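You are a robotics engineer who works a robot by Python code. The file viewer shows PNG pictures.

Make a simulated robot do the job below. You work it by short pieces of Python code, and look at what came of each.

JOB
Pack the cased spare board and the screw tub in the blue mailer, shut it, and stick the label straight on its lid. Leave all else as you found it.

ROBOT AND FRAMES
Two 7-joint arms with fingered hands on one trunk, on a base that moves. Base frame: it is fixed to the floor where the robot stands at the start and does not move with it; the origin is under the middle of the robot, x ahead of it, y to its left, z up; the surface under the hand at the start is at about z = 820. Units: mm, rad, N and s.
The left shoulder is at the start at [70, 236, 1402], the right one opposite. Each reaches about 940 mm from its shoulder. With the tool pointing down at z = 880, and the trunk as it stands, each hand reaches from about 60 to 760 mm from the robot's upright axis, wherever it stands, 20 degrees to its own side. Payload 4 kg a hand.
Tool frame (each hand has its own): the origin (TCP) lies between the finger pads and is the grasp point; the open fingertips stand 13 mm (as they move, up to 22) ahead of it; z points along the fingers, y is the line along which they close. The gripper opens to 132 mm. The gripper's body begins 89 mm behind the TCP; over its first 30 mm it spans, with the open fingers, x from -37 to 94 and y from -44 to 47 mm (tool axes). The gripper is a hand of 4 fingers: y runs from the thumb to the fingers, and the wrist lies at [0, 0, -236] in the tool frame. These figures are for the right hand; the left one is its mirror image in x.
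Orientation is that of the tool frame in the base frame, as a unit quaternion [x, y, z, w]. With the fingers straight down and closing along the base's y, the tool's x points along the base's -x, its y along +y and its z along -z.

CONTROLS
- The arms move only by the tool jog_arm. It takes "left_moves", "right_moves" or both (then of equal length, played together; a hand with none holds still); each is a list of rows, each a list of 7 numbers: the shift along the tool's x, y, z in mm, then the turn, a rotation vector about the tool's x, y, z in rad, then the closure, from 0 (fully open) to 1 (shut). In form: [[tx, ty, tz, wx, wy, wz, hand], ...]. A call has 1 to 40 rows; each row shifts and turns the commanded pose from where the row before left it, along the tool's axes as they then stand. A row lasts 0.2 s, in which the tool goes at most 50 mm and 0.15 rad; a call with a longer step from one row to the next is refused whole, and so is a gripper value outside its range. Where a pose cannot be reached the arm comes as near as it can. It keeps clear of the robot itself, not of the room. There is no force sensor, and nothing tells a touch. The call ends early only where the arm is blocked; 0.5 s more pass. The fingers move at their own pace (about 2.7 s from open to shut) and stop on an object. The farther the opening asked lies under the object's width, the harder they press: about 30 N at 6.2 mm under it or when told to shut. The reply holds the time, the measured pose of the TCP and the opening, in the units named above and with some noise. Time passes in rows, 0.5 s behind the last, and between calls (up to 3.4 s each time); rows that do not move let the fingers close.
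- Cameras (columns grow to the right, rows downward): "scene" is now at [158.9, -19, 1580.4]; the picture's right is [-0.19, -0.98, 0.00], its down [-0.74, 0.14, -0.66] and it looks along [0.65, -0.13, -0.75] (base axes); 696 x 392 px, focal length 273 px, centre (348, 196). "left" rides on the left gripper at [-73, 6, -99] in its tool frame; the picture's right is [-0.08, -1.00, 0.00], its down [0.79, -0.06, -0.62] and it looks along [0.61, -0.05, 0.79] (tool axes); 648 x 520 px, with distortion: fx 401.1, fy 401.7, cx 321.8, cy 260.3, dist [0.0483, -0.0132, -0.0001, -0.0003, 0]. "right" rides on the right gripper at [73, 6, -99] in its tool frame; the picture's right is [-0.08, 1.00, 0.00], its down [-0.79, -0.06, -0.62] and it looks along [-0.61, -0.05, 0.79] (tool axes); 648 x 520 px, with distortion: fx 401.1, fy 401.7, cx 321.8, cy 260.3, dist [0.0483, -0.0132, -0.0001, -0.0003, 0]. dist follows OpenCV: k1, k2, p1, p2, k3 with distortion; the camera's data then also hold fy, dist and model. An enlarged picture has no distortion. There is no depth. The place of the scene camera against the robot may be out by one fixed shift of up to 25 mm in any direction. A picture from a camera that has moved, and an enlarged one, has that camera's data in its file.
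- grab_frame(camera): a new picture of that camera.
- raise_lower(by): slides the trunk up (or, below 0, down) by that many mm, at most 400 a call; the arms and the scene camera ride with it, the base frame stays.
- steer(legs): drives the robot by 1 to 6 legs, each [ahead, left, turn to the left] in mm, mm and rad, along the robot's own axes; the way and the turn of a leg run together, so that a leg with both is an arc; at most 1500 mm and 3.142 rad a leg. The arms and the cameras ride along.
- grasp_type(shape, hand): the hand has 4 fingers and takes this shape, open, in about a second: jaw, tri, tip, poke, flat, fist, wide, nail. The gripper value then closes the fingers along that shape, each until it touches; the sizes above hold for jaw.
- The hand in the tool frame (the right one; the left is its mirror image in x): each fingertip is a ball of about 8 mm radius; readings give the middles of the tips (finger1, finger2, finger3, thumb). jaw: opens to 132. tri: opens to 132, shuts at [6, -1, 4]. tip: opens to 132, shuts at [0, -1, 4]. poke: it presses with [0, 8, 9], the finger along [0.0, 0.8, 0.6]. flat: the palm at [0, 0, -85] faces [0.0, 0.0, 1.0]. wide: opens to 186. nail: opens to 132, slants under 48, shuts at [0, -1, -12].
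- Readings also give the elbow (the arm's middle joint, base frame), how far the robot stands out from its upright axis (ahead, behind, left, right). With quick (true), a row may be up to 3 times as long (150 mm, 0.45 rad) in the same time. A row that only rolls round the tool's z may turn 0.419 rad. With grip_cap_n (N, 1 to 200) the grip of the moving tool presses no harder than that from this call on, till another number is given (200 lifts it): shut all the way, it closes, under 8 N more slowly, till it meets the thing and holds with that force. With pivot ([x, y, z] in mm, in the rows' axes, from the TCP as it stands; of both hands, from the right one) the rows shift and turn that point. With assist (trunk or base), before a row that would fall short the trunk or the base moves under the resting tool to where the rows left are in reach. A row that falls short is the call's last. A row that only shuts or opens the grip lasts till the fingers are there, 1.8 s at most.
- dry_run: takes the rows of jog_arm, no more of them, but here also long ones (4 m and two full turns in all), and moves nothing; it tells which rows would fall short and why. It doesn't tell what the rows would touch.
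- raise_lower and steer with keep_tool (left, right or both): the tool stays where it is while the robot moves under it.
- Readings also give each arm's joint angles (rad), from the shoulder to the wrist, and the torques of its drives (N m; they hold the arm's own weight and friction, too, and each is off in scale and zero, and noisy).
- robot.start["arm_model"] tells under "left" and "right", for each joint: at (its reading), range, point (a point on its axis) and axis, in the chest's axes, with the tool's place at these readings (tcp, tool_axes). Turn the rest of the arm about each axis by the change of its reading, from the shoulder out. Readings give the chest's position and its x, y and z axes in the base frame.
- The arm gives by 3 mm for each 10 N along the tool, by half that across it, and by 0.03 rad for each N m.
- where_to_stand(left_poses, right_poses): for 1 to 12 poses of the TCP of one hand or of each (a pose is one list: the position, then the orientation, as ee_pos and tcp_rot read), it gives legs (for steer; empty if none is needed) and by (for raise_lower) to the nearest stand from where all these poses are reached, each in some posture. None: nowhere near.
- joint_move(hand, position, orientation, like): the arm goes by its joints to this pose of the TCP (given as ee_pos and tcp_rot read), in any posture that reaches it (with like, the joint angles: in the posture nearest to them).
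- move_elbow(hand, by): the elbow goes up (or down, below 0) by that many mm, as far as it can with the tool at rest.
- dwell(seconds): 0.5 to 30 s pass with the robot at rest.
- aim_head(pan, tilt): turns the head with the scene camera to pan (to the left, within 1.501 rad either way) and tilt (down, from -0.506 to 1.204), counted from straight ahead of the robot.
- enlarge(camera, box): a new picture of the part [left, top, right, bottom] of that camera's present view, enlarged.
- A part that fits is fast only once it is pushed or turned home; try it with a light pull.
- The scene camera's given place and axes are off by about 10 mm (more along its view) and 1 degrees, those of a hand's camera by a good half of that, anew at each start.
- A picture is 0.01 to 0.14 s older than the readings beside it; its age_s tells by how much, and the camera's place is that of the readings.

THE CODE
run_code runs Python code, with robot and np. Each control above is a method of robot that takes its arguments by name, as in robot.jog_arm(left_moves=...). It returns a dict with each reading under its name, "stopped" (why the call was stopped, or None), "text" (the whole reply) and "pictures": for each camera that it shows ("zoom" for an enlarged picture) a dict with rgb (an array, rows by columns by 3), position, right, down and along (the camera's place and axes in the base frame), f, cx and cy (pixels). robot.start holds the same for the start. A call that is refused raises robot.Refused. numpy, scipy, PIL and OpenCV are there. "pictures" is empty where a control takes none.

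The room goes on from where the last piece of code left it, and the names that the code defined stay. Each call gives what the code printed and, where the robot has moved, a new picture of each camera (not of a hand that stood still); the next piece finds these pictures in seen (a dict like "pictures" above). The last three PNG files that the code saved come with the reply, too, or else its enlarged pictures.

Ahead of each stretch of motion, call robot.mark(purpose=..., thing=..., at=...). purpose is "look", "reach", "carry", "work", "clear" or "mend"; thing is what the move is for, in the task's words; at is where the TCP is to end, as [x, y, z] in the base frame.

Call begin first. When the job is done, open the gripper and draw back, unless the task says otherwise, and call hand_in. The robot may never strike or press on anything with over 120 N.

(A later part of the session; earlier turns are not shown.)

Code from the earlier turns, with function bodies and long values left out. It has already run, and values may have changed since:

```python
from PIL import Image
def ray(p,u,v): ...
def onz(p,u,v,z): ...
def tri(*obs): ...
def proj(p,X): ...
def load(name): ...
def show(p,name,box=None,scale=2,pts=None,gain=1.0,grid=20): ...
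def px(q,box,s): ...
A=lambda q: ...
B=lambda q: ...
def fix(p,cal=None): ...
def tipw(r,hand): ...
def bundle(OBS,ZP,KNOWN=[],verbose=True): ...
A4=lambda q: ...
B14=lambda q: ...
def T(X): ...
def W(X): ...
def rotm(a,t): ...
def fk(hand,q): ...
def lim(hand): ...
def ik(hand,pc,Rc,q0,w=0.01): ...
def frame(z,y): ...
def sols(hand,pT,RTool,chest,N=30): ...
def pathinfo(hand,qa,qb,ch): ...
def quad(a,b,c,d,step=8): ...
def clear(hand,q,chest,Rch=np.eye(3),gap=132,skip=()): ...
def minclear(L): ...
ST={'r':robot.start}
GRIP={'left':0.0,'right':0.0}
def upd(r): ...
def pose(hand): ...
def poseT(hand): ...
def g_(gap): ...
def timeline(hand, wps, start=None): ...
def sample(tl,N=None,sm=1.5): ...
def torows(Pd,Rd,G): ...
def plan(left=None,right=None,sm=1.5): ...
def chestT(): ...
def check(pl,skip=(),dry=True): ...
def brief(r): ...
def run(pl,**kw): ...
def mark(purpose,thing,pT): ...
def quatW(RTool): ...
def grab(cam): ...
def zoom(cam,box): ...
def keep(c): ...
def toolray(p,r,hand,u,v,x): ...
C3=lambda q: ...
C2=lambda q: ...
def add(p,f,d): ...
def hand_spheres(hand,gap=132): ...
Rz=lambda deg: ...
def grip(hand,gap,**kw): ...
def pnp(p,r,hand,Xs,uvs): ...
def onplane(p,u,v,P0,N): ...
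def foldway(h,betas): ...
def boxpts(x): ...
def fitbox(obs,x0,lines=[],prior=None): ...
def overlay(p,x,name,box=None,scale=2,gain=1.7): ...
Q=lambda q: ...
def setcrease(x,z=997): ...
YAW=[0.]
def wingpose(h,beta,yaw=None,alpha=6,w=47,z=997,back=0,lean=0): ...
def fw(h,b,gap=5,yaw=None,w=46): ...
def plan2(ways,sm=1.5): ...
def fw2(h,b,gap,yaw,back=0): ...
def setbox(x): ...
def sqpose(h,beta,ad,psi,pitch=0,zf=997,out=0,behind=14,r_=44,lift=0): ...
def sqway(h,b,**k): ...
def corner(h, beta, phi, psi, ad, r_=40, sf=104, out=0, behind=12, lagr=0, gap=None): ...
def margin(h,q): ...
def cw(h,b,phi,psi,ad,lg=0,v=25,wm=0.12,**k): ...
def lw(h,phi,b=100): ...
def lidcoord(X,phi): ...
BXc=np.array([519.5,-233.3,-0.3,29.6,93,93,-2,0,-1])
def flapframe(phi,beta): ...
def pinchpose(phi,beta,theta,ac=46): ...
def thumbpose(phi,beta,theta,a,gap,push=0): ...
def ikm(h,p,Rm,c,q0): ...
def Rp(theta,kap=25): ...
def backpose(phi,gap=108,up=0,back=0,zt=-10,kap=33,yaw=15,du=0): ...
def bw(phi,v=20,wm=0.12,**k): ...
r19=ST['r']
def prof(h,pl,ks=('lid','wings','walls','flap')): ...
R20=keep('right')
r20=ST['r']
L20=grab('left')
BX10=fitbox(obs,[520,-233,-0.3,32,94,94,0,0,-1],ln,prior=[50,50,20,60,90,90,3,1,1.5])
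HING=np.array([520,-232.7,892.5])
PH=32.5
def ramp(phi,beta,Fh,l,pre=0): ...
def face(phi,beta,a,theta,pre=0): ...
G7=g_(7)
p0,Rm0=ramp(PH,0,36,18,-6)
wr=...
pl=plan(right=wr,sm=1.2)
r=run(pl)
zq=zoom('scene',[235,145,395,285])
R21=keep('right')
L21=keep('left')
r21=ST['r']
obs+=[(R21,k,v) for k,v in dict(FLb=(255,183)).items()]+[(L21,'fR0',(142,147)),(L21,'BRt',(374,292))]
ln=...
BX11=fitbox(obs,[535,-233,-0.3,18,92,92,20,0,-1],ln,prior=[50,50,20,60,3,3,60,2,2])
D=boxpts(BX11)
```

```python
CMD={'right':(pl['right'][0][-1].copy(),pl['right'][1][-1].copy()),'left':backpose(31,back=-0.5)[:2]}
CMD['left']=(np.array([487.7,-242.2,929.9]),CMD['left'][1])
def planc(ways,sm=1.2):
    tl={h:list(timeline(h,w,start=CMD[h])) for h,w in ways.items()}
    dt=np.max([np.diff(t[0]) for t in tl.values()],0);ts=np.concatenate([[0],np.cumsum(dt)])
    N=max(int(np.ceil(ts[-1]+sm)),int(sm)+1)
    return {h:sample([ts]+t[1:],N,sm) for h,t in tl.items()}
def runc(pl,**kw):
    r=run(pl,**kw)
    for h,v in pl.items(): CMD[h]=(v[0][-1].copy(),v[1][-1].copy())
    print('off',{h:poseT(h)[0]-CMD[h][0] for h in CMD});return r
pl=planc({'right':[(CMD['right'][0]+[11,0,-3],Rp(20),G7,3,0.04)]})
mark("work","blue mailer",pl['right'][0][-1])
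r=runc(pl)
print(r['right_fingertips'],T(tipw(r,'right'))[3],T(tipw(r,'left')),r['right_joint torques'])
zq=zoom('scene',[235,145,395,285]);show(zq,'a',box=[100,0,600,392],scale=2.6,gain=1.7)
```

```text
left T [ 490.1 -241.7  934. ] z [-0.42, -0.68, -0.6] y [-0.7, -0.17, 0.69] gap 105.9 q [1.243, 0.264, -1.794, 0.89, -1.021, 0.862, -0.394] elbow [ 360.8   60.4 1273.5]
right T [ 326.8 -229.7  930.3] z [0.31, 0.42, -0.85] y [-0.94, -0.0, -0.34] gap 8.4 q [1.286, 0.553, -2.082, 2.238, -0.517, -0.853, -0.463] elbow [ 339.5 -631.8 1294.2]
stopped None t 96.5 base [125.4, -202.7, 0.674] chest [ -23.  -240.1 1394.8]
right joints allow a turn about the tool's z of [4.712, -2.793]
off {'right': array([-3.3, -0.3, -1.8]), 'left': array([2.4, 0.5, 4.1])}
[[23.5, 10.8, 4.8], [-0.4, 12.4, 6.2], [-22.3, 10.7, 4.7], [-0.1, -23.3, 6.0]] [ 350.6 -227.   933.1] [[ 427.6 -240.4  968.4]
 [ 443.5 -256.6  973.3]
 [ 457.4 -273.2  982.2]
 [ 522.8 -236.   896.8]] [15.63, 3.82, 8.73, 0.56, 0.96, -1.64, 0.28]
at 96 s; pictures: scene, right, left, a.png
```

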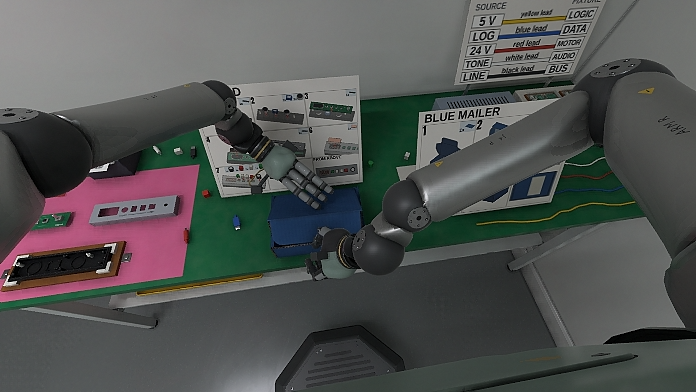

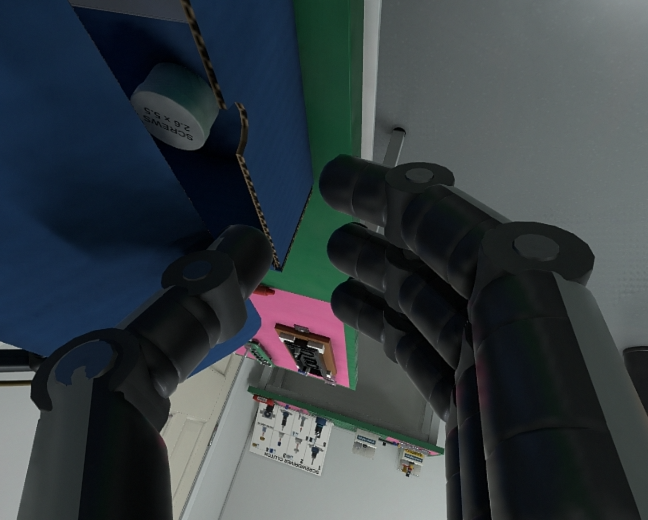

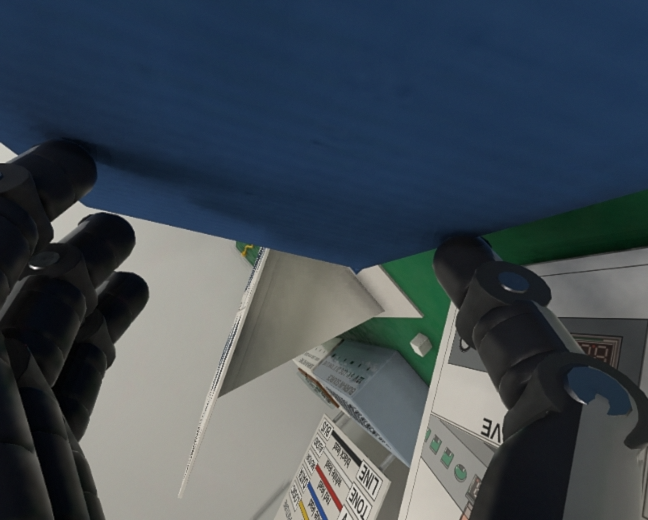

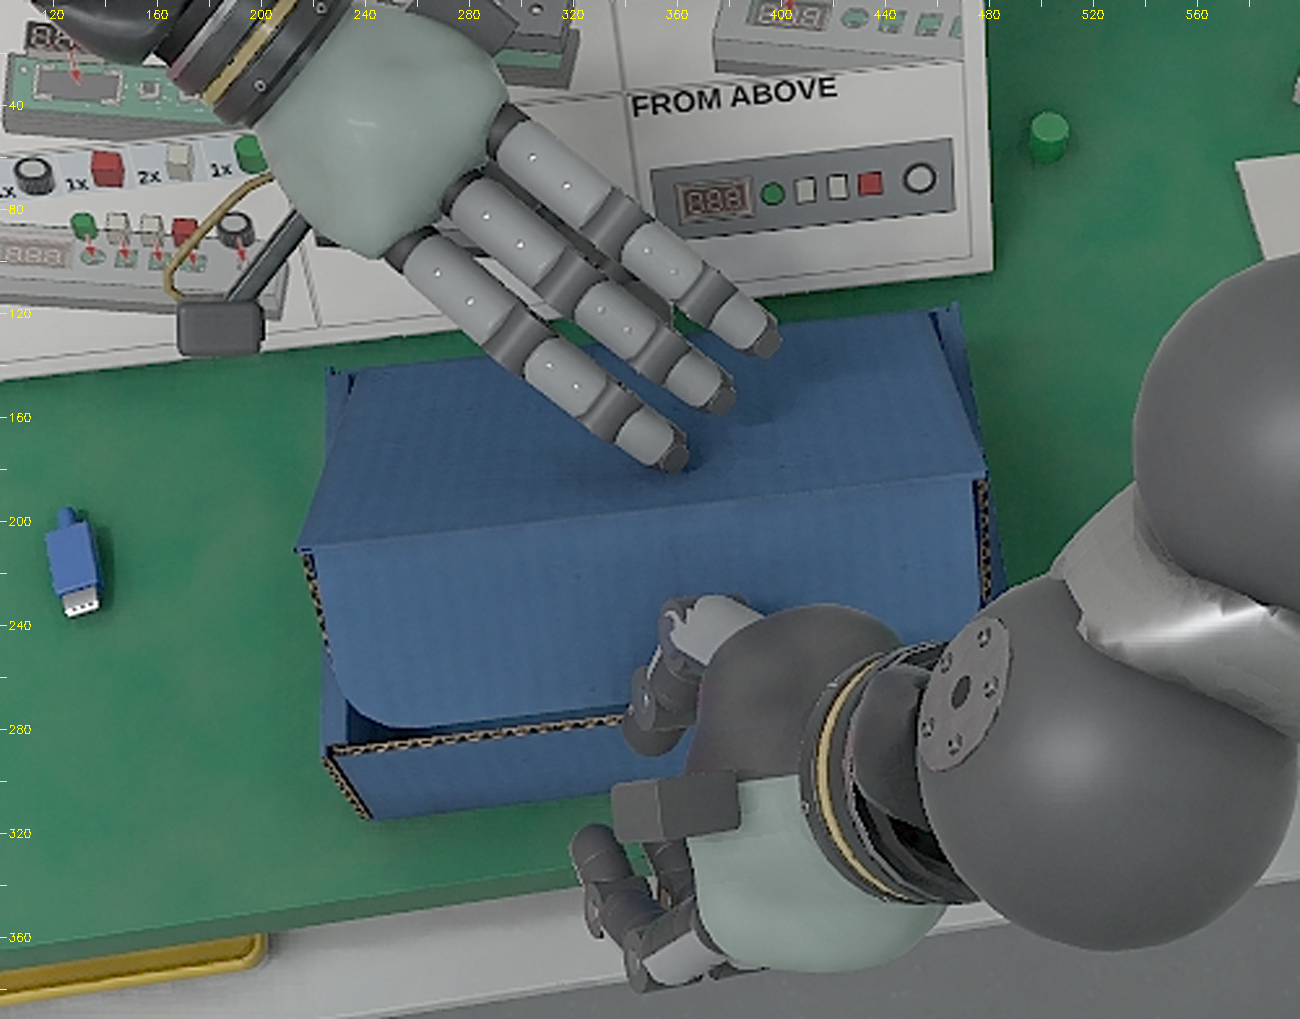

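```python
R22=keep('right');L22=keep('left');r22=ST['r']
print(r22['left_fingertips'],r22['left_joint torques'])
obs=[(zq,k,Q(v)) for k,v in dict(FLt=(331,750),FLb=(370,818),lidL=(297,550),fL0=(312,549),fR0=(976,478),lidR=(988,475),BLt=(329,370),BRt=(957,305),hL=(353,375),hR=(930,312)).items()]
obs+=[(R22,k,v) for k,v in dict(FLb=(313,185),FLt=(279,268),nL=(240,153),nR=(224,108)).items()]+[(L22,'lidR',(82,204)),(L22,'BRt',(357,273))]
ln=[(zq,('fL2','fR2'),Q((440,725))),(zq,('fL2','fR2'),Q((600,707))),(L22,('hL','hR'),(410,257)),(L22,('hL','hR'),(645,192)),(L22,('hR','lidR'),(230,240)),(R22,('fL2','fR2'),(72,6)),(R22,('fL2','fR2'),(205,228)),(R22,('FLb','FRb'),(294,2))]
BX12=fitbox(obs,[522,-233,-0.3,37,92,92,85,0,-1],ln,prior=[50,50,20,60,3,3,60,2,2])
D=boxpts(BX12);print(D['fL2'],D['fR2'],D['fL0'],D['nL'],D['wL2'],D['hL'])
overlay(zq,BX12,'a',box=[100,0,600,392],scale=2.2);show(L22,'b',box=[330,120,648,420],scale=3,gain=2)
r=upd(robot.dwell(seconds=0.5)) if False else None
```

```text
[[-22.9, 67.4, 4.6], [-0.2, 62.4, 6.1], [23.2, 61.7, 6.2], [-0.4, -49.7, 4.7]] [16.35, -3.61, 2.04, 1.07, -1.67, 0.32, 0.24]
box [ 519.6 -234.4   -1.1   36.    92.    92.    83.1   -0.8   -1.8] res [2.0, 1.0, 1.0, 1.0, 1.0, 2.0, 1.0, 3.0, -1.0, 2.0, -0.0, 2.0, 1.0, 1.0, -0.0, 1.0, 3.0, -3.0, -2.0, -2.0, 0.0, -2.0, 0.0, -3.0, 1.0, 2.0, 0.0, 2.0, 8.0, -2.0, -1.0, -2.0, 0.0, 1.0, 0.0, 1.0, -1.0, 5.0, 1.0, 4.0]
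[ 362.4 -150.4  932.2] [ 359.4 -312.4  932.2] [ 403.  -131.2  976.7] [ 372.4 -220.1  888. ] [ 438.8 -129.9  879.9] [ 521.6 -129.4  893.2]
at 96 s; pictures: a.png, b.png
```

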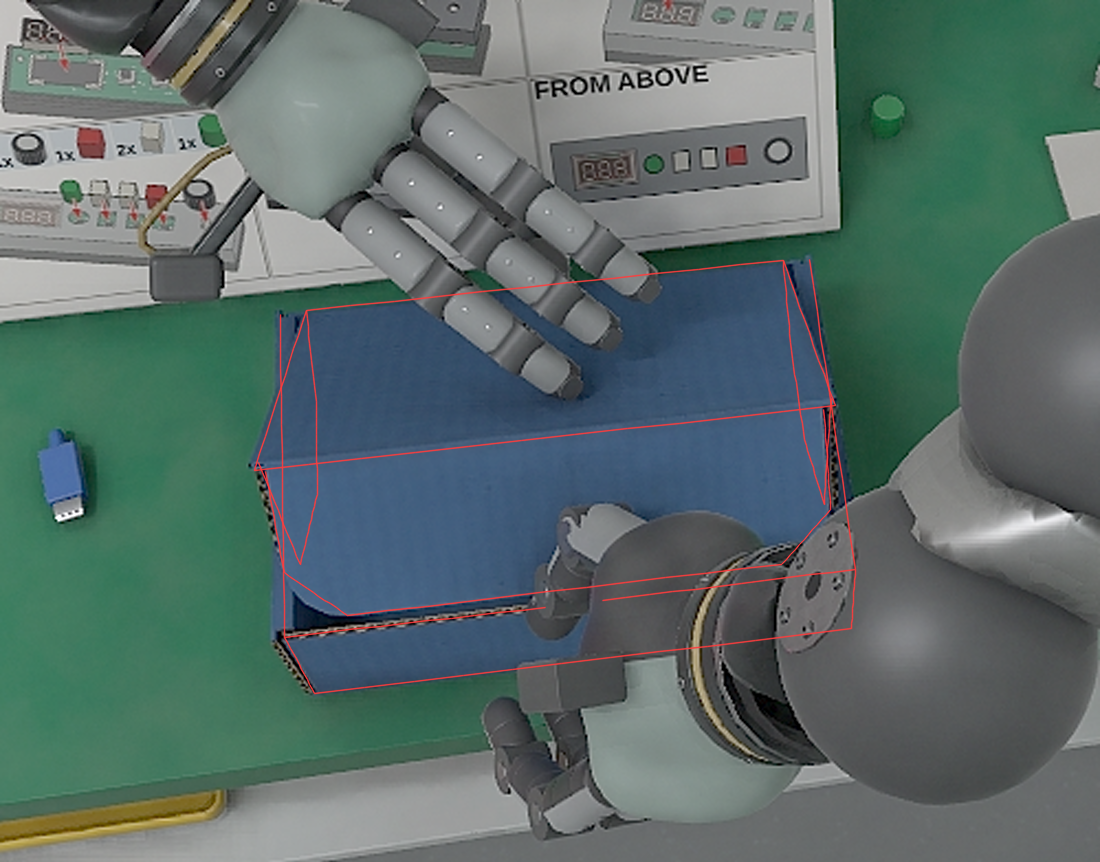

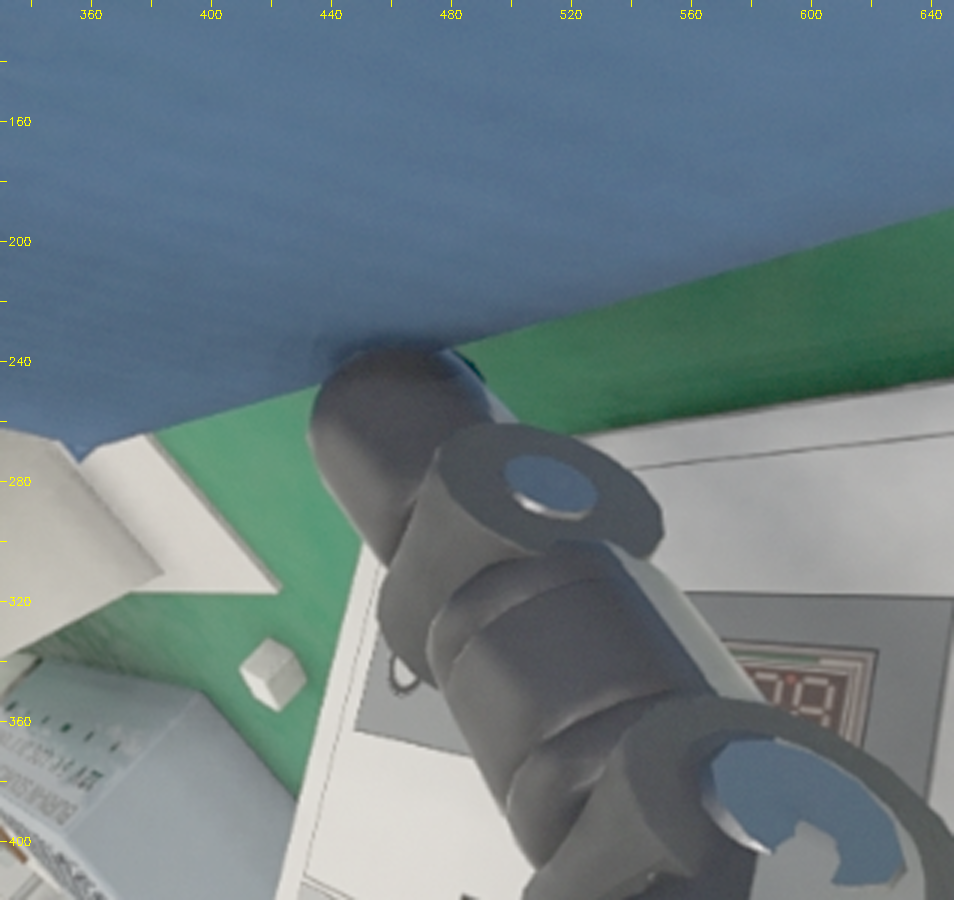

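```python
g=robot.grab_frame(camera='left');print(g.keys());print(g['text'][:1500])
L23=dict(g['pictures']['left']);L23['cam']='left'
R23=grab('right')
Image.fromarray(np.hstack([(255*(L23['rgb']/255.)**0.6).astype(np.uint8),(255*(R23['rgb']/255.)**0.6).astype(np.uint8)])).save('a.png')
```

```text
dict_keys(['stopped', 'text', 'taken', 'pictures'])
taken
at 96 s; pictures: a.png
```

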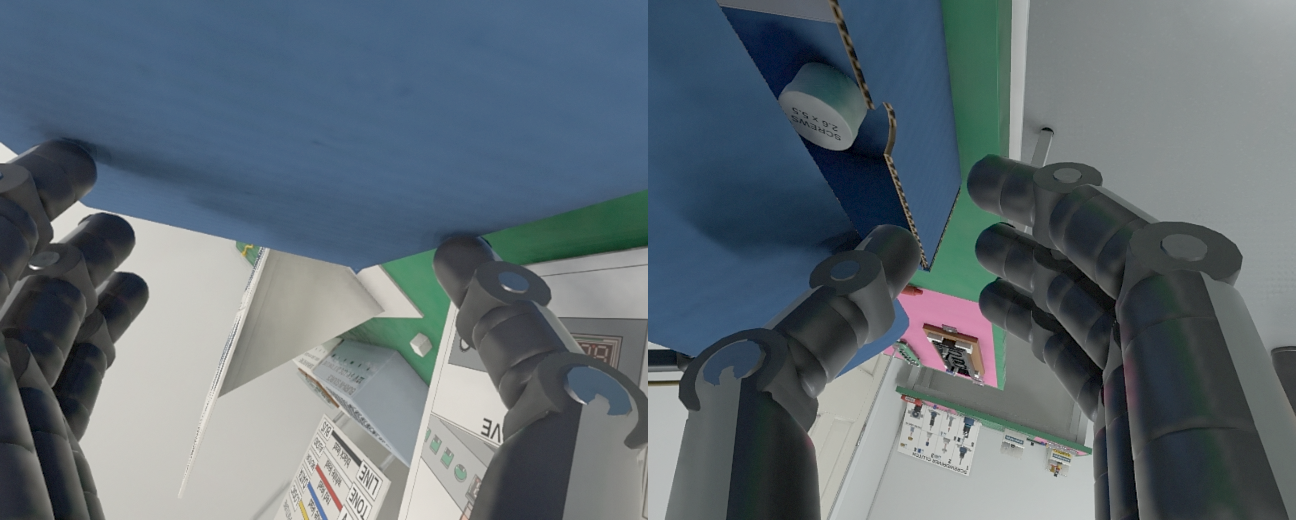

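```python
r=upd(robot.dwell(seconds=1.0));brief(r)
print(r['left_fingertips'],r['right_fingertips']);print(T(tipw(r,'left')),T(tipw(r,'right'))[3],r['left_joint torques'],r['right_joint torques'])
L23=grab('left');R23=grab('right')
Image.fromarray(np.hstack([(255*(L23['rgb']/255.)**0.6).astype(np.uint8),(255*(R23['rgb']/255.)**0.6).astype(np.uint8)])).save('a.png')
```

```text
left T [ 486.  -242.7  932.7] z [-0.42, -0.68, -0.6] y [-0.7, -0.17, 0.7] gap 106.3 q [1.237, 0.264, -1.794, 0.894, -1.023, 0.862, -0.393] elbow [ 362.4   63.2 1274.8]
right T [ 328.3 -230.9  930.9] z [0.31, 0.42, -0.85] y [-0.94, -0.0, -0.34] gap 7.3 q [1.288, 0.553, -2.08, 2.236, -0.517, -0.852, -0.463] elbow [ 339.2 -632.8 1293.1]
stopped None t 97.5 base [125.3, -202.8, 0.674] chest [ -23.5 -239.9 1394.7]
[[-23.4, 58.9, 5.7], [-0.2, 62.4, 6.1], [23.2, 61.7, 6.2], [-0.2, -65.7, 3.3]] [[23.5, 10.8, 4.8], [-0.4, 12.4, 6.2], [-22.3, 10.7, 4.7], [0.5, -13.2, 2.6]]
[[ 429.  -240.1  960.8]
 [ 439.7 -257.5  972.4]
 [ 453.7 -274.1  981.2]
 [ 530.3 -233.4  885. ]] [ 341.6 -230.2  933. ] [21.08, -3.27, 4.73, -1.45, -0.19, -0.02, 0.16] [14.15, 3.81, 7.38, 2.69, 0.57, -1.14, 0.29]
at 98 s; pictures: scene, left, a.png
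```

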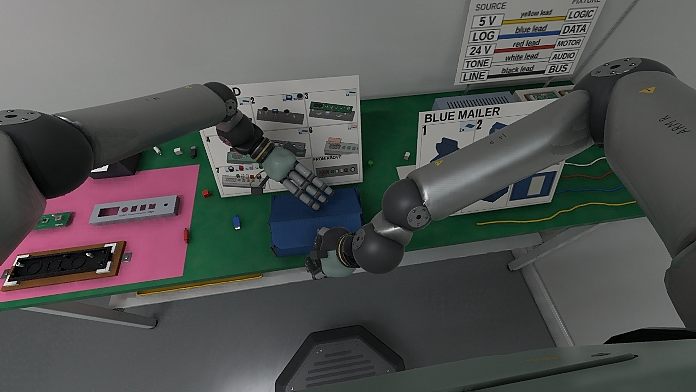

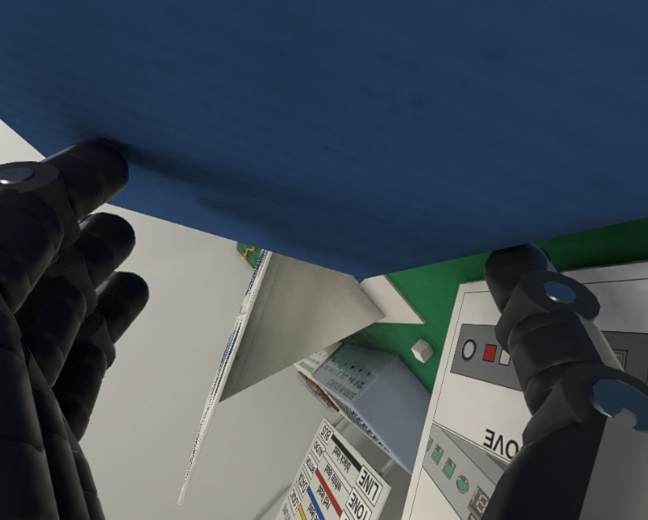

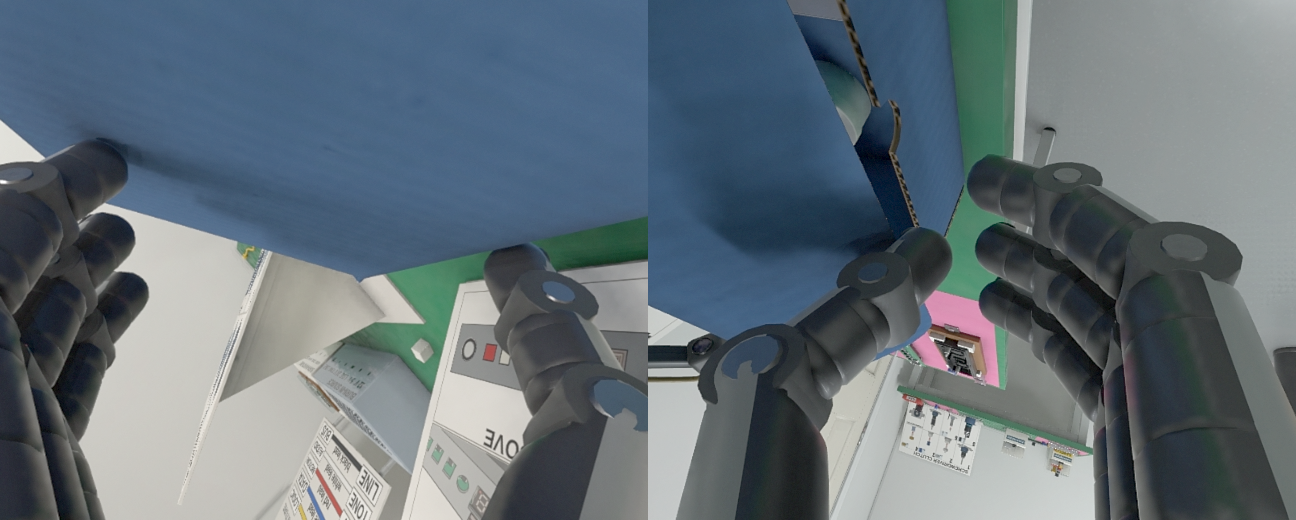

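```python
wr=[(*ramp(PH,b,F,l,pre),G7,8,0.07) for b,F,l,pre in [(84,77,10,4),(95,85,8,4.5),(106,92,6,5)]]+[(*face(PH,108,55,42,5),G7,7,0.07),(*face(PH,109,44,42,5),G7,7,0.07)]
pl=planc({'right':wr});print(pl['right'][0])
x=BXc.copy();x[:4]=[520,-233.5,-0.7,32.5];x[6]=108;x[8]=-2.5;setbox(x);check(pl,skip=('wall','sign','burn','keypad','flap'));prof('right',pl,('walls',))
mark("work","blue mailer",pl['right'][0][-1])
r=runc(pl)
print(r['right_fingertips'],T(tipw(r,'right'))[3],T(tipw(r,'left')),r['right_joint torques'])
zq=zoom('scene',[235,145,395,285]);show(zq,'a',box=[100,0,600,392],scale=2.6,gain=1.7)
```

```text
[[ 330.2 -229.4  932.1]
 [ 331.5 -229.6  929.1]
 [ 334.7 -230.2  922.2]
 [ 338.2 -230.7  915.3]
 [ 343.3 -231.1  910.8]
 [ 349.3 -231.4  907.2]
 [ 356.  -231.8  904.3]
 [ 362.4 -232.3  903. ]
 [ 365.4 -233.   907.8]
 [ 367.5 -233.5  914.3]
 [ 369.6 -233.6  920.6]
 [ 370.5 -233.6  923.4]]
right 11 rows; ik err 0.0 q [1.26, 0.42, -2.51, 2.14, 0.68, -1.09, -1.4] {'guide': 197, 'lid': 8, 'wings': 58, 'walls': -4, 'table': 53}
every row is in reach
right fingertips at the last pose, as now bent (base frame): [[449.0, 32.0, 904.0], [430.0, 44.0, 911.0], [413.0, 57.0, 918.0], [444.0, 54.0, 928.0]]
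[41, 38, 31, 24, 18, 13, 7, -1, -4, -2, 3, 6]
left T [ 487.1 -241.4  931.2] z [-0.43, -0.68, -0.6] y [-0.7, -0.17, 0.7] gap 109.1 q [1.239, 0.26, -1.798, 0.885, -1.023, 0.867, -0.393] elbow [ 363.4   59.1 1274. ]
right T [ 370.9 -235.3  921.5] z [0.6, 0.42, -0.68] y [-0.75, -0.0, -0.67] gap 8.1 q [1.072, 0.56, -2.304, 2.152, 0.679, -1.044, -1.648] elbow [ 305.4 -637.5 1226.8]
stopped None t 100.5 base [125.4, -202.8, 0.674] chest [ -23.1 -240.  1394.8]
right joints allow a turn about the tool's z of [5.934, -1.571]
off {'right': array([ 0.4, -1.7, -1.9]), 'left': array([-0.6,  0.8,  1.3])}
[[23.1, 8.8, 5.2], [-0.4, 12.4, 6.2], [-22.3, 10.7, 4.7], [0.0, -13.3, 2.8]] [ 382.5 -234.   928.5] [[ 428.4 -239.7  963.2]
 [ 441.  -256.4  970.9]
 [ 454.9 -272.9  979.7]
 [ 531.3 -232.1  883.4]] [12.04, 2.8, 6.43, 3.95, 1.4, 0.31, 0.23]
at 101 s; pictures: scene, right, a.png
```

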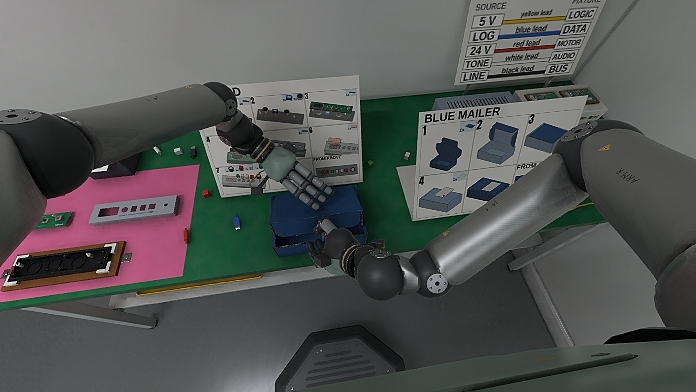

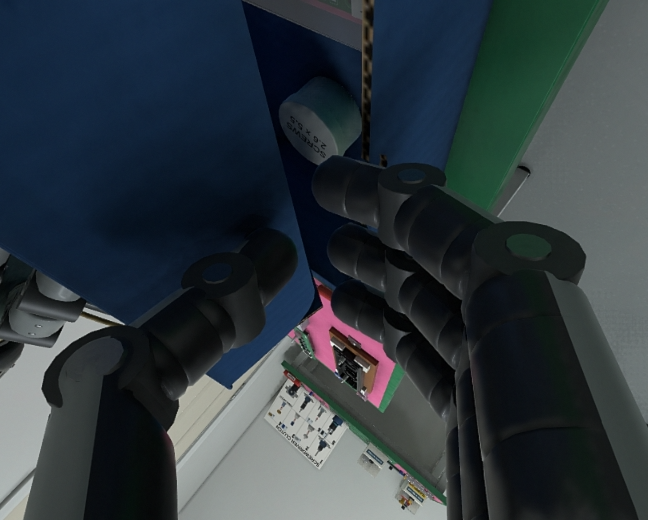

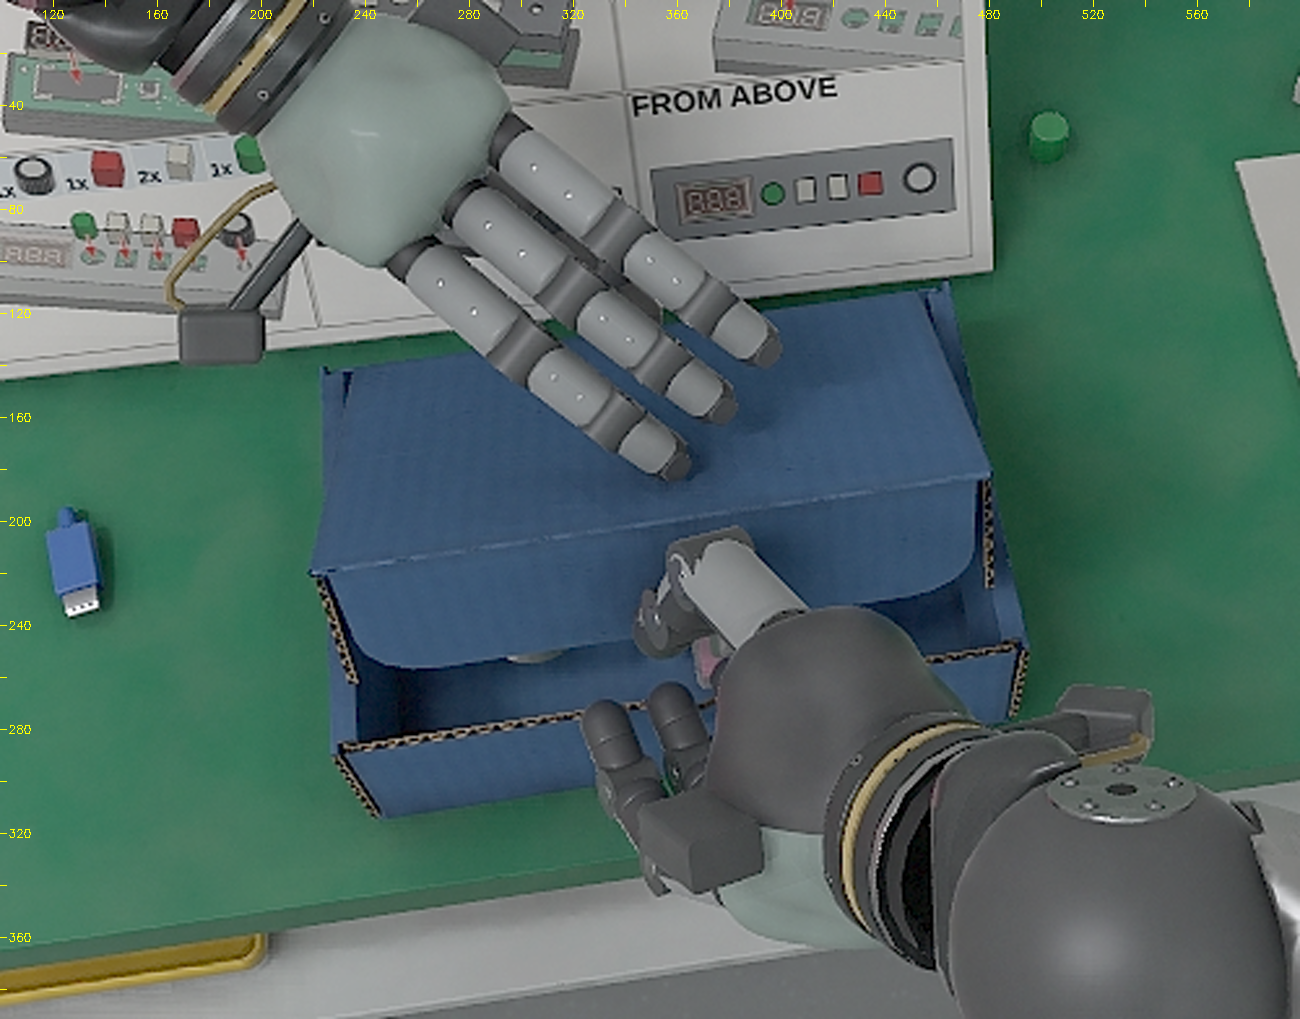

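```python
R24=keep('right');r24=ST['r'];L24=grab('left')
obs=[(zq,k,Q(v)) for k,v in dict(FLt=(340,749),FLb=(379,817),FRt=(1018,646),FRb=(1013,717),lidL=(310,572),fL0=(328,571),fR0=(977,477),lidR=(991,473),BLt=(323,369),BRt=(947,283),wL=(355,682),wR=(990,587)).items()]
obs+=[(R24,k,v) for k,v in dict(lidL=(231,388)).items()]
ln=[(zq,('fL2','fR2'),Q((440,667))),(zq,('fL2','fR2'),Q((620,643))),(zq,('fL2','fR2'),Q((890,599))),(R24,('fL2','fR2'),(243,4)),(R24,('fL2','fR2'),(300,232)),(R24,('FLt','FRt'),(369,5)),(R24,('FLt','FRt'),(366,150)),(R24,('FLb','FRb'),(492,2)),(R24,('FLb','FRb'),(447,170))]
BX13=fitbox(obs,[522,-233,1,32,92,92,110,0,-1],ln,prior=[50,50,20,60,3,3,60,1,2])
D=boxpts(BX13);print(D['fL2'],D['fR2'],D['fL0'],D['nL'],D['FLt'],D['FRt'],D['hL']);print(T(tipw(r24,'right')))
overlay(zq,BX13,'a',box=[100,0,600,392],scale=2.2);overlay(R24,BX13,'b',scale=1.4,gain=2)
```

```text
box [ 523.  -232.3    0.9   33.3   88.5   88.   110.6   -0.5   -2.6] res [2.0, 2.0, 1.0, 2.0, -1.0, 2.0, -1.0, 3.0, 1.0, 1.0, -1.0, 2.0, 0.0, 2.0, -0.0, 2.0, 1.0, 2.0, 0.0, 3.0, 0.0, -2.0, -1.0, -1.0, 1.0, -7.0, -3.0, -2.0, -4.0, 5.0, 1.0, 1.0, 0.0, 1.0, 3.0]
[ 387.1 -153.4  912.2] [ 389.7 -315.4  912.2] [ 399.4 -133.2  970.8] [ 375.3 -223.1  888.1] [ 374.2 -120.6  888.1] [ 377.8 -348.6  888.1] [ 521.3 -127.3  892.4]
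[[ 374.  -254.1  904.9]
 [ 365.3 -232.4  909.2]
 [ 359.5 -213.1  918.1]
 [ 382.5 -234.   928.5]]
at 101 s; pictures: a.png, b.png
```

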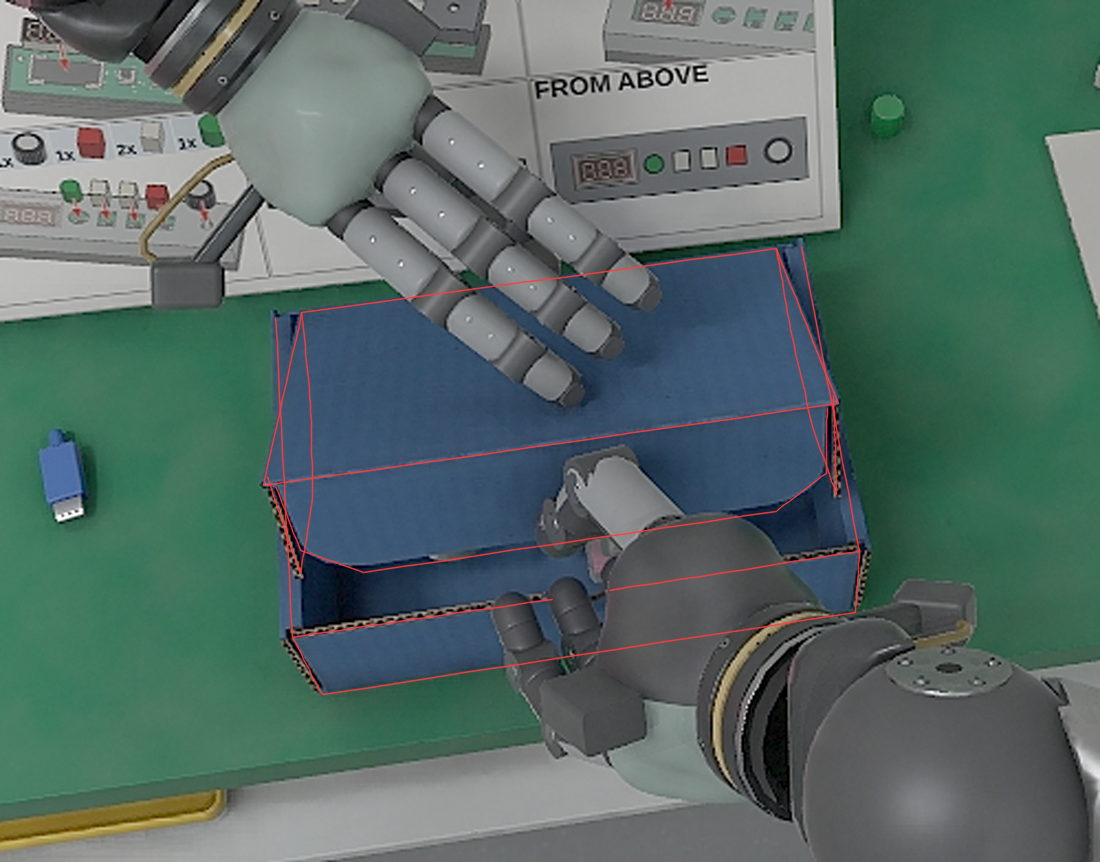

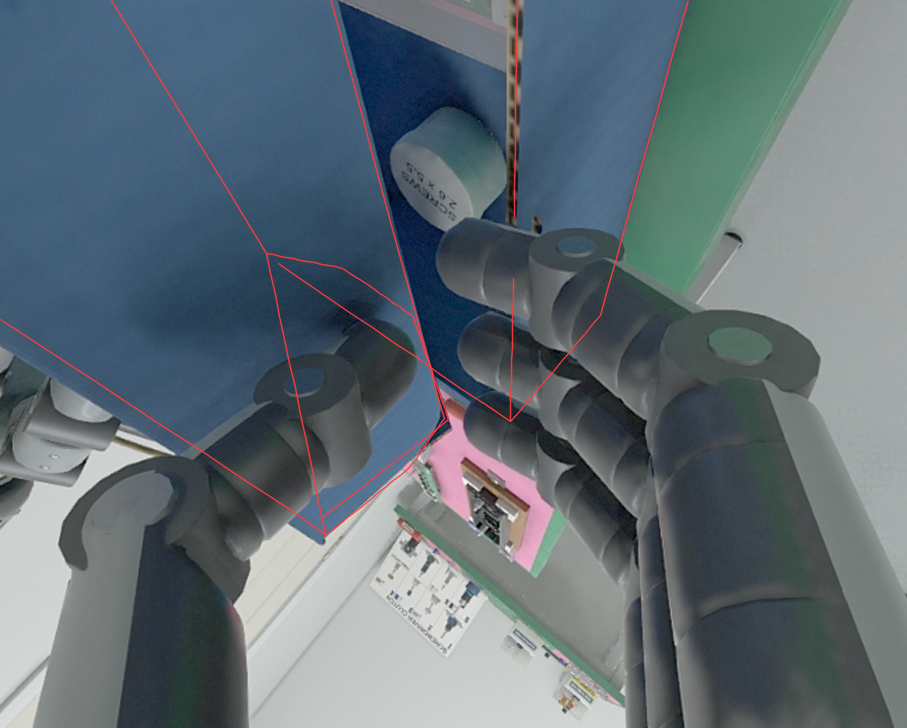

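```python
HING=np.array([522.5,-232.3,892.4]);YAW[0]=0.9
def thumbat(B_,theta,gap):
    Rm=Rp(theta);return (np.array(B_,float)+Rm@np.array([0,gap/2+9.0,-4]),Rm,g_(gap),9,0.07)
Bc=CMD['right'][0]-CMD['right'][1]@np.array([0,12.3,-4]);print(Bc)
def lb(phi,back=-3.0,up=-1):
    p_,R_,g=backpose(phi,back=back,up=up,zt=-9);return (p_,R_,g_(g),9,0.07)
print(CMD['left'][0],lb(33.3)[0])
ways={'right':[thumbat([381.5,-233,927],36,32),thumbat([379.5,-233,914],36,36),thumbat([377,-233,904],36,36),thumbat([372,-233,904],36,36),thumbat([356,-236,910],36,36)],
      'left':[lb(32.5),lb(27),lb(21),lb(15),lb(12)]}
pl=planc(ways)
x=BX13.copy();x[7]=0;x[8]=-1.5;setbox(x);check(pl,skip=('wall','sign','burn','flap','lid','wings'),dry=False);prof('right',pl,('walls',))
print(robot.dry_run(left_moves=torows(*pl['left']),right_moves=torows(*pl['right']))['text'])
```

```text
[ 382.1 -232.   928.9]
[ 487.7 -242.2  929.9] [ 489.9 -241.5  930.6]
right 11 rows; ik err 0.0 q [1.02, 0.59, -2.27, 2.15, 0.52, -1.01, -1.52] {'guide': 194, 'keypad': 201, 'walls': 3, 'table': 32}
left 11 rows; ik err 0.0 q [1.19, 0.46, -1.69, 1.31, -0.85, 0.37, -0.32] {'guide': 214, 'keypad': 53, 'walls': -4, 'table': 51}
[5, 4, 7, 14, 19, 14, 7, 3, 3, 7, 13, 17]
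every row is in reach
left fingertips at the last pose, as now bent (base frame): [[475.0, 60.0, 926.0], [494.0, 52.0, 937.0], [513.0, 46.0, 948.0], [562.0, 147.0, 884.0]]
right fingertips at the last pose, as now bent (base frame): [[422.0, 5.0, 879.0], [402.0, 16.0, 885.0], [385.0, 29.0, 893.0], [419.0, 29.0, 902.0]]
at 101 s; pictures: scene
```

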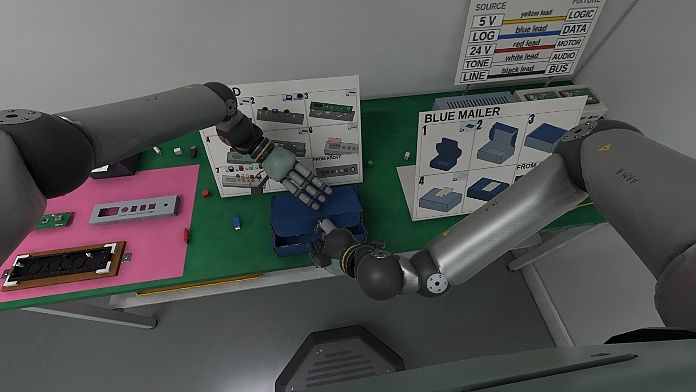

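```python
mark("work","blue mailer",pl['left'][0][-1])
r=runc(pl)
print(T(tipw(r,'right'))[3],T(tipw(r,'left')),r['left_joint torques'])
zq=zoom('scene',[235,160,395,300]);show(zq,'a',box=[100,0,600,392],scale=2.6,gain=1.7)
```

```text
left T [ 475.4 -244.3  916.3] z [-0.21, -0.63, -0.75] y [-0.87, -0.24, 0.44] gap 108.3 q [1.171, 0.468, -1.66, 1.333, -0.871, 0.36, -0.326] elbow [ 334.8  129.4 1266.7]
right T [ 332.2 -238.3  895.5] z [0.52, 0.43, -0.73] y [-0.81, -0.02, -0.59] gap 36.7 q [0.93, 0.637, -2.192, 2.154, 0.538, -0.988, -1.63] elbow [ 269.9 -657.6 1202.8]
stopped None t 103.2 base [125.4, -202.8, 0.674] chest [ -22.1 -239.8 1394. ]
left joints allow a turn about the tool's z of [3.142, -3.665]
right joints allow a turn about the tool's z of [5.934, -1.745]
off {'right': array([ 0.1, -0.2, -1.6]), 'left': array([-1.5,  0.8,  2.6])}
[ 357.3 -236.2  909.5] [[ 409.9 -245.5  929.5]
 [ 420.1 -262.7  939.3]
 [ 431.7 -278.5  951.7]
 [ 528.3 -232.3  885.8]] [18.52, -0.37, 6.12, 2.08, 0.03, -0.1, 0.08]
at 103 s; pictures: scene, right, left, a.png
```

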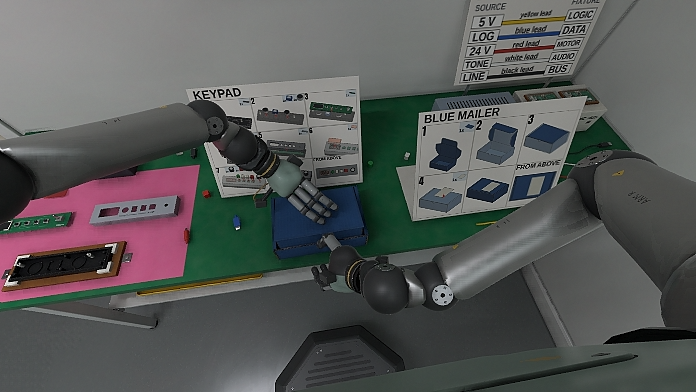

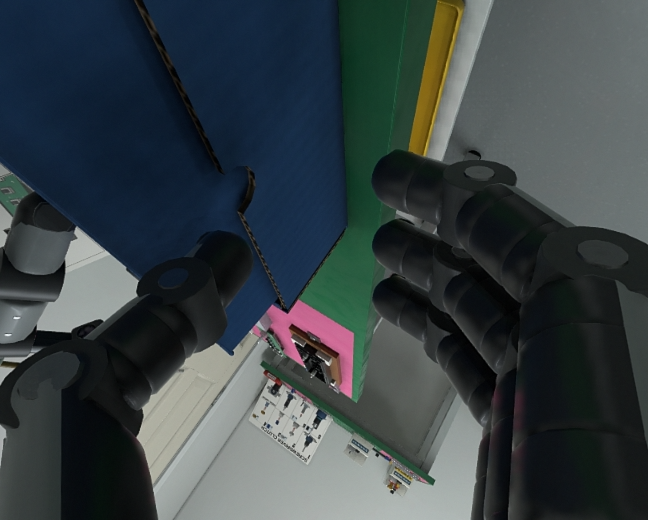

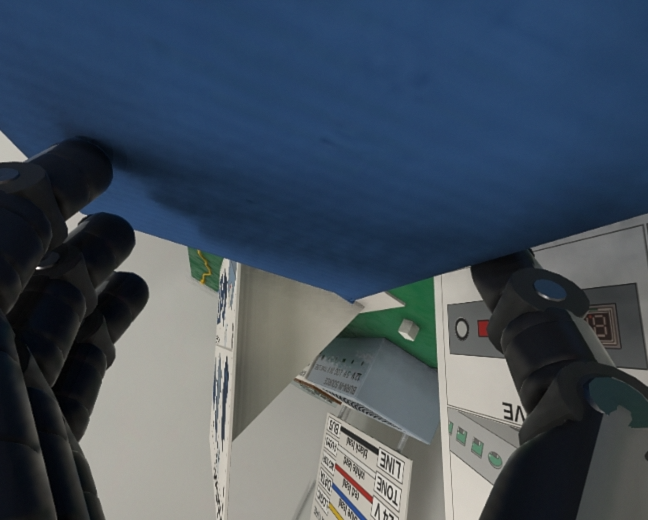

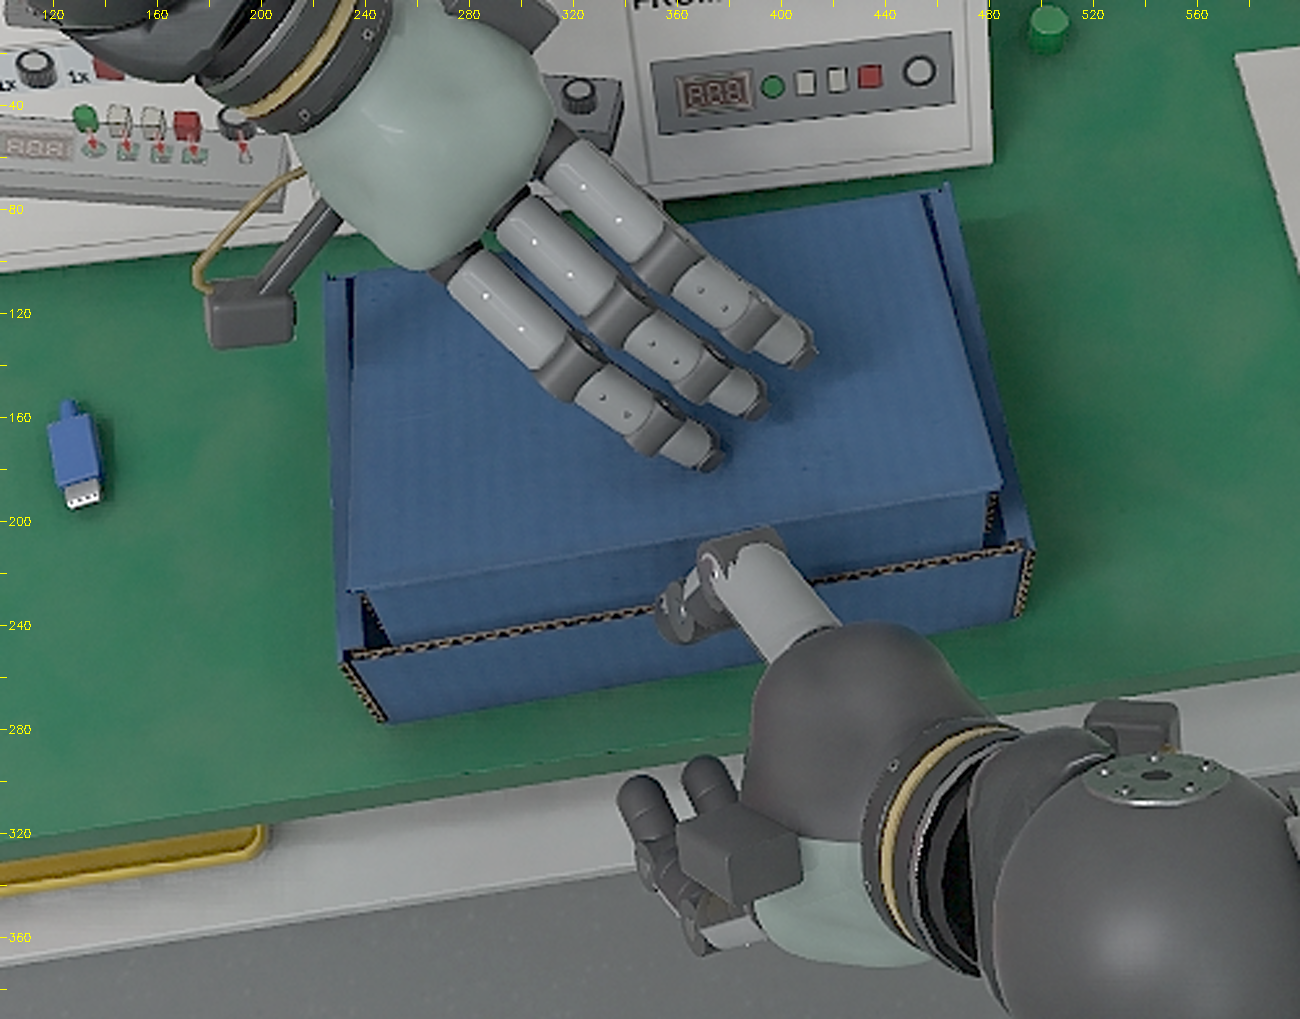

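```python
import inspect
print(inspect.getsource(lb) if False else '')
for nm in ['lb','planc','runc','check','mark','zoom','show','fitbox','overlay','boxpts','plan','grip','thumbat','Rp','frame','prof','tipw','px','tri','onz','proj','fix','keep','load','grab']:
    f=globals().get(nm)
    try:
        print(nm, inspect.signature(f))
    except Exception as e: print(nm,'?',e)
print(CMD)
print(GRIP)
print(lb(13)); print(lb(0))
z=zoom('scene',[235,160,395,300])
```

```text
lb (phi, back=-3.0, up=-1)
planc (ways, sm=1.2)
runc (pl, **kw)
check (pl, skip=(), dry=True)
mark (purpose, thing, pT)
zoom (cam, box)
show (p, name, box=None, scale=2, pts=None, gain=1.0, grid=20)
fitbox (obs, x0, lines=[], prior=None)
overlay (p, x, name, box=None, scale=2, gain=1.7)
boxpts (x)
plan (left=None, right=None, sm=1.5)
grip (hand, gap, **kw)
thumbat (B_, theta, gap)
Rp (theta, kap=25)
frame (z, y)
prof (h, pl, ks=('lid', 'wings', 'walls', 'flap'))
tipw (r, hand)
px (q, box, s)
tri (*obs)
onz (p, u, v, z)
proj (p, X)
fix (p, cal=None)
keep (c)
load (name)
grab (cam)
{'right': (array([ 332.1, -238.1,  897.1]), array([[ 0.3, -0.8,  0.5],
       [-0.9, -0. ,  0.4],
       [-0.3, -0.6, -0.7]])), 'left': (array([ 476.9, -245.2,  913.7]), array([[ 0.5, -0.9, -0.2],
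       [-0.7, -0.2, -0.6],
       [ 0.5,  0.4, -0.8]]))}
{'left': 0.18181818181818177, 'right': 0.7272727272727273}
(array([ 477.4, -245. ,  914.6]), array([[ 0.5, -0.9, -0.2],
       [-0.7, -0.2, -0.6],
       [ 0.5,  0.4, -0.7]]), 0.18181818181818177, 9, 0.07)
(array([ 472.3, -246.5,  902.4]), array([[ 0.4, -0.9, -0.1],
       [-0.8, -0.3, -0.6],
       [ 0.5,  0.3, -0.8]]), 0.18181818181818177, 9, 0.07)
at 103 s; pictures: 144_zoom.png
```

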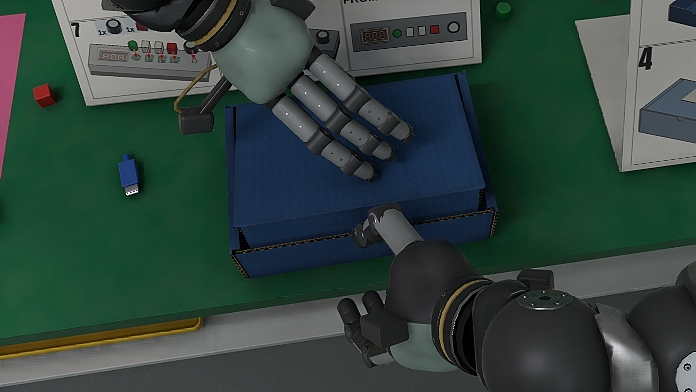

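```python
z1=zoom('scene',[420,80,600,230])
z2=zoom('scene',[55,115,175,200])
z3=zoom('scene',[280,200,370,265])
```

```text
at 103 s; pictures: 145_zoom.png, 146_zoom.png, 147_zoom.png
```

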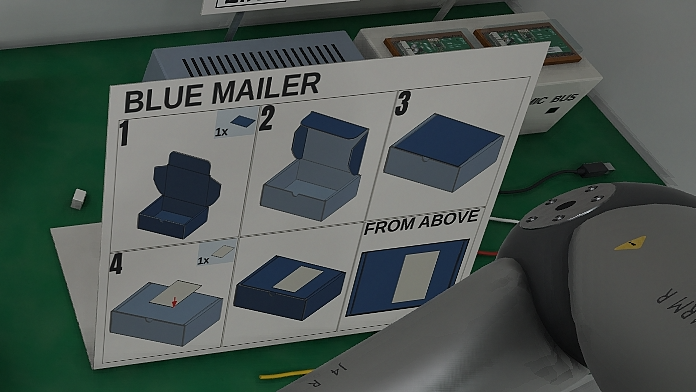

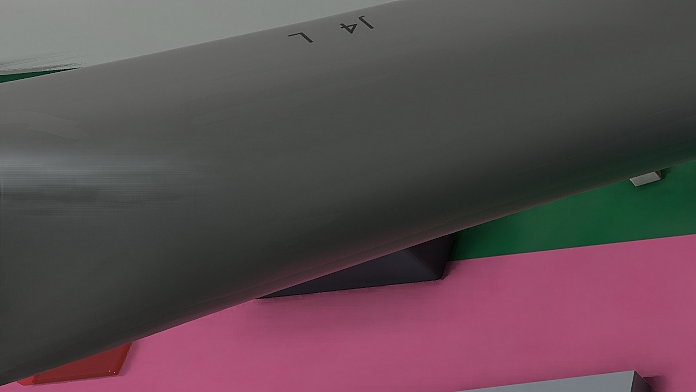

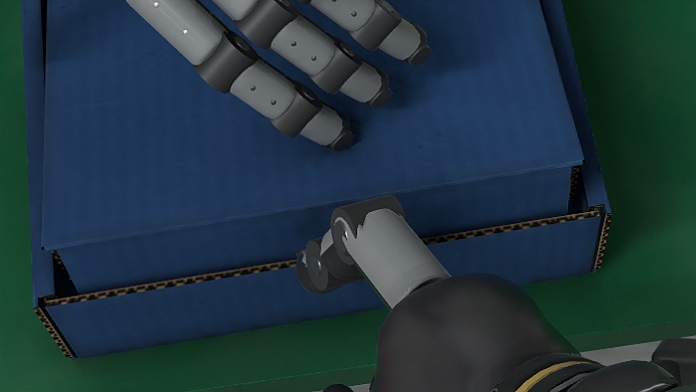

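```python
pR,RR=CMD['right']
pl=planc({'left':[lb(7),lb(1.5)],'right':[(pR+np.array([-28,-18,8]),RR,GRIP['right'],9,0.07)]})
check(pl,skip=('lid','flap','wings'),dry=False)
print({k:(len(v) if hasattr(v,'__len__') else v) for k,v in pl.items()} if isinstance(pl,dict) else type(pl))
```

```text
Traceback (most recent call last):
  File "code88", line 3, in <module>
    pl=planc({'left':[lb(7),lb(1.5)],'right':[(pR+np.array([-28,-18,8]),RR,GRIP['right'],9,0.07)]})
  File "code78", line 6, in planc
    dt=np.max([np.diff(t[0]) for t in tl.values()],0);ts=np.concatenate([[0],np.cumsum(dt)])
ValueError: setting an array element with a sequence. The requested array has an inhomogeneous shape after 1 dimensions. The detected shape was (2,) + inhomogeneous part.
at 103 s; pictures: none, as the robot has not moved
```

```python
pl=planc({'left':[lb(7),lb(1.5)],'right':[(pR+np.array([-14,-9,3]),RR,GRIP['right'],9,0.07),(pR+np.array([-28,-18,6]),RR,GRIP['right'],9,0.07)]})
check(pl,skip=('lid','flap','wings'),dry=False)
```

```text
left 5 rows; ik err 0.0 q [1.15, 0.52, -1.68, 1.48, -0.78, 0.13, -0.34] {'guide': 211, 'keypad': 56, 'burn': 443, 'wall': 329, 'sign': 563, 'walls': -3, 'table': 51}
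right 5 rows; ik err 0.0 q [0.9, 0.66, -2.27, 2.22, 0.75, -0.99, -1.81] {'guide': 207, 'keypad': 222, 'burn': 442, 'wall': 540, 'sign': 534, 'walls': 16, 'table': 38}
at 103 s; pictures: none, as the robot has not moved
```

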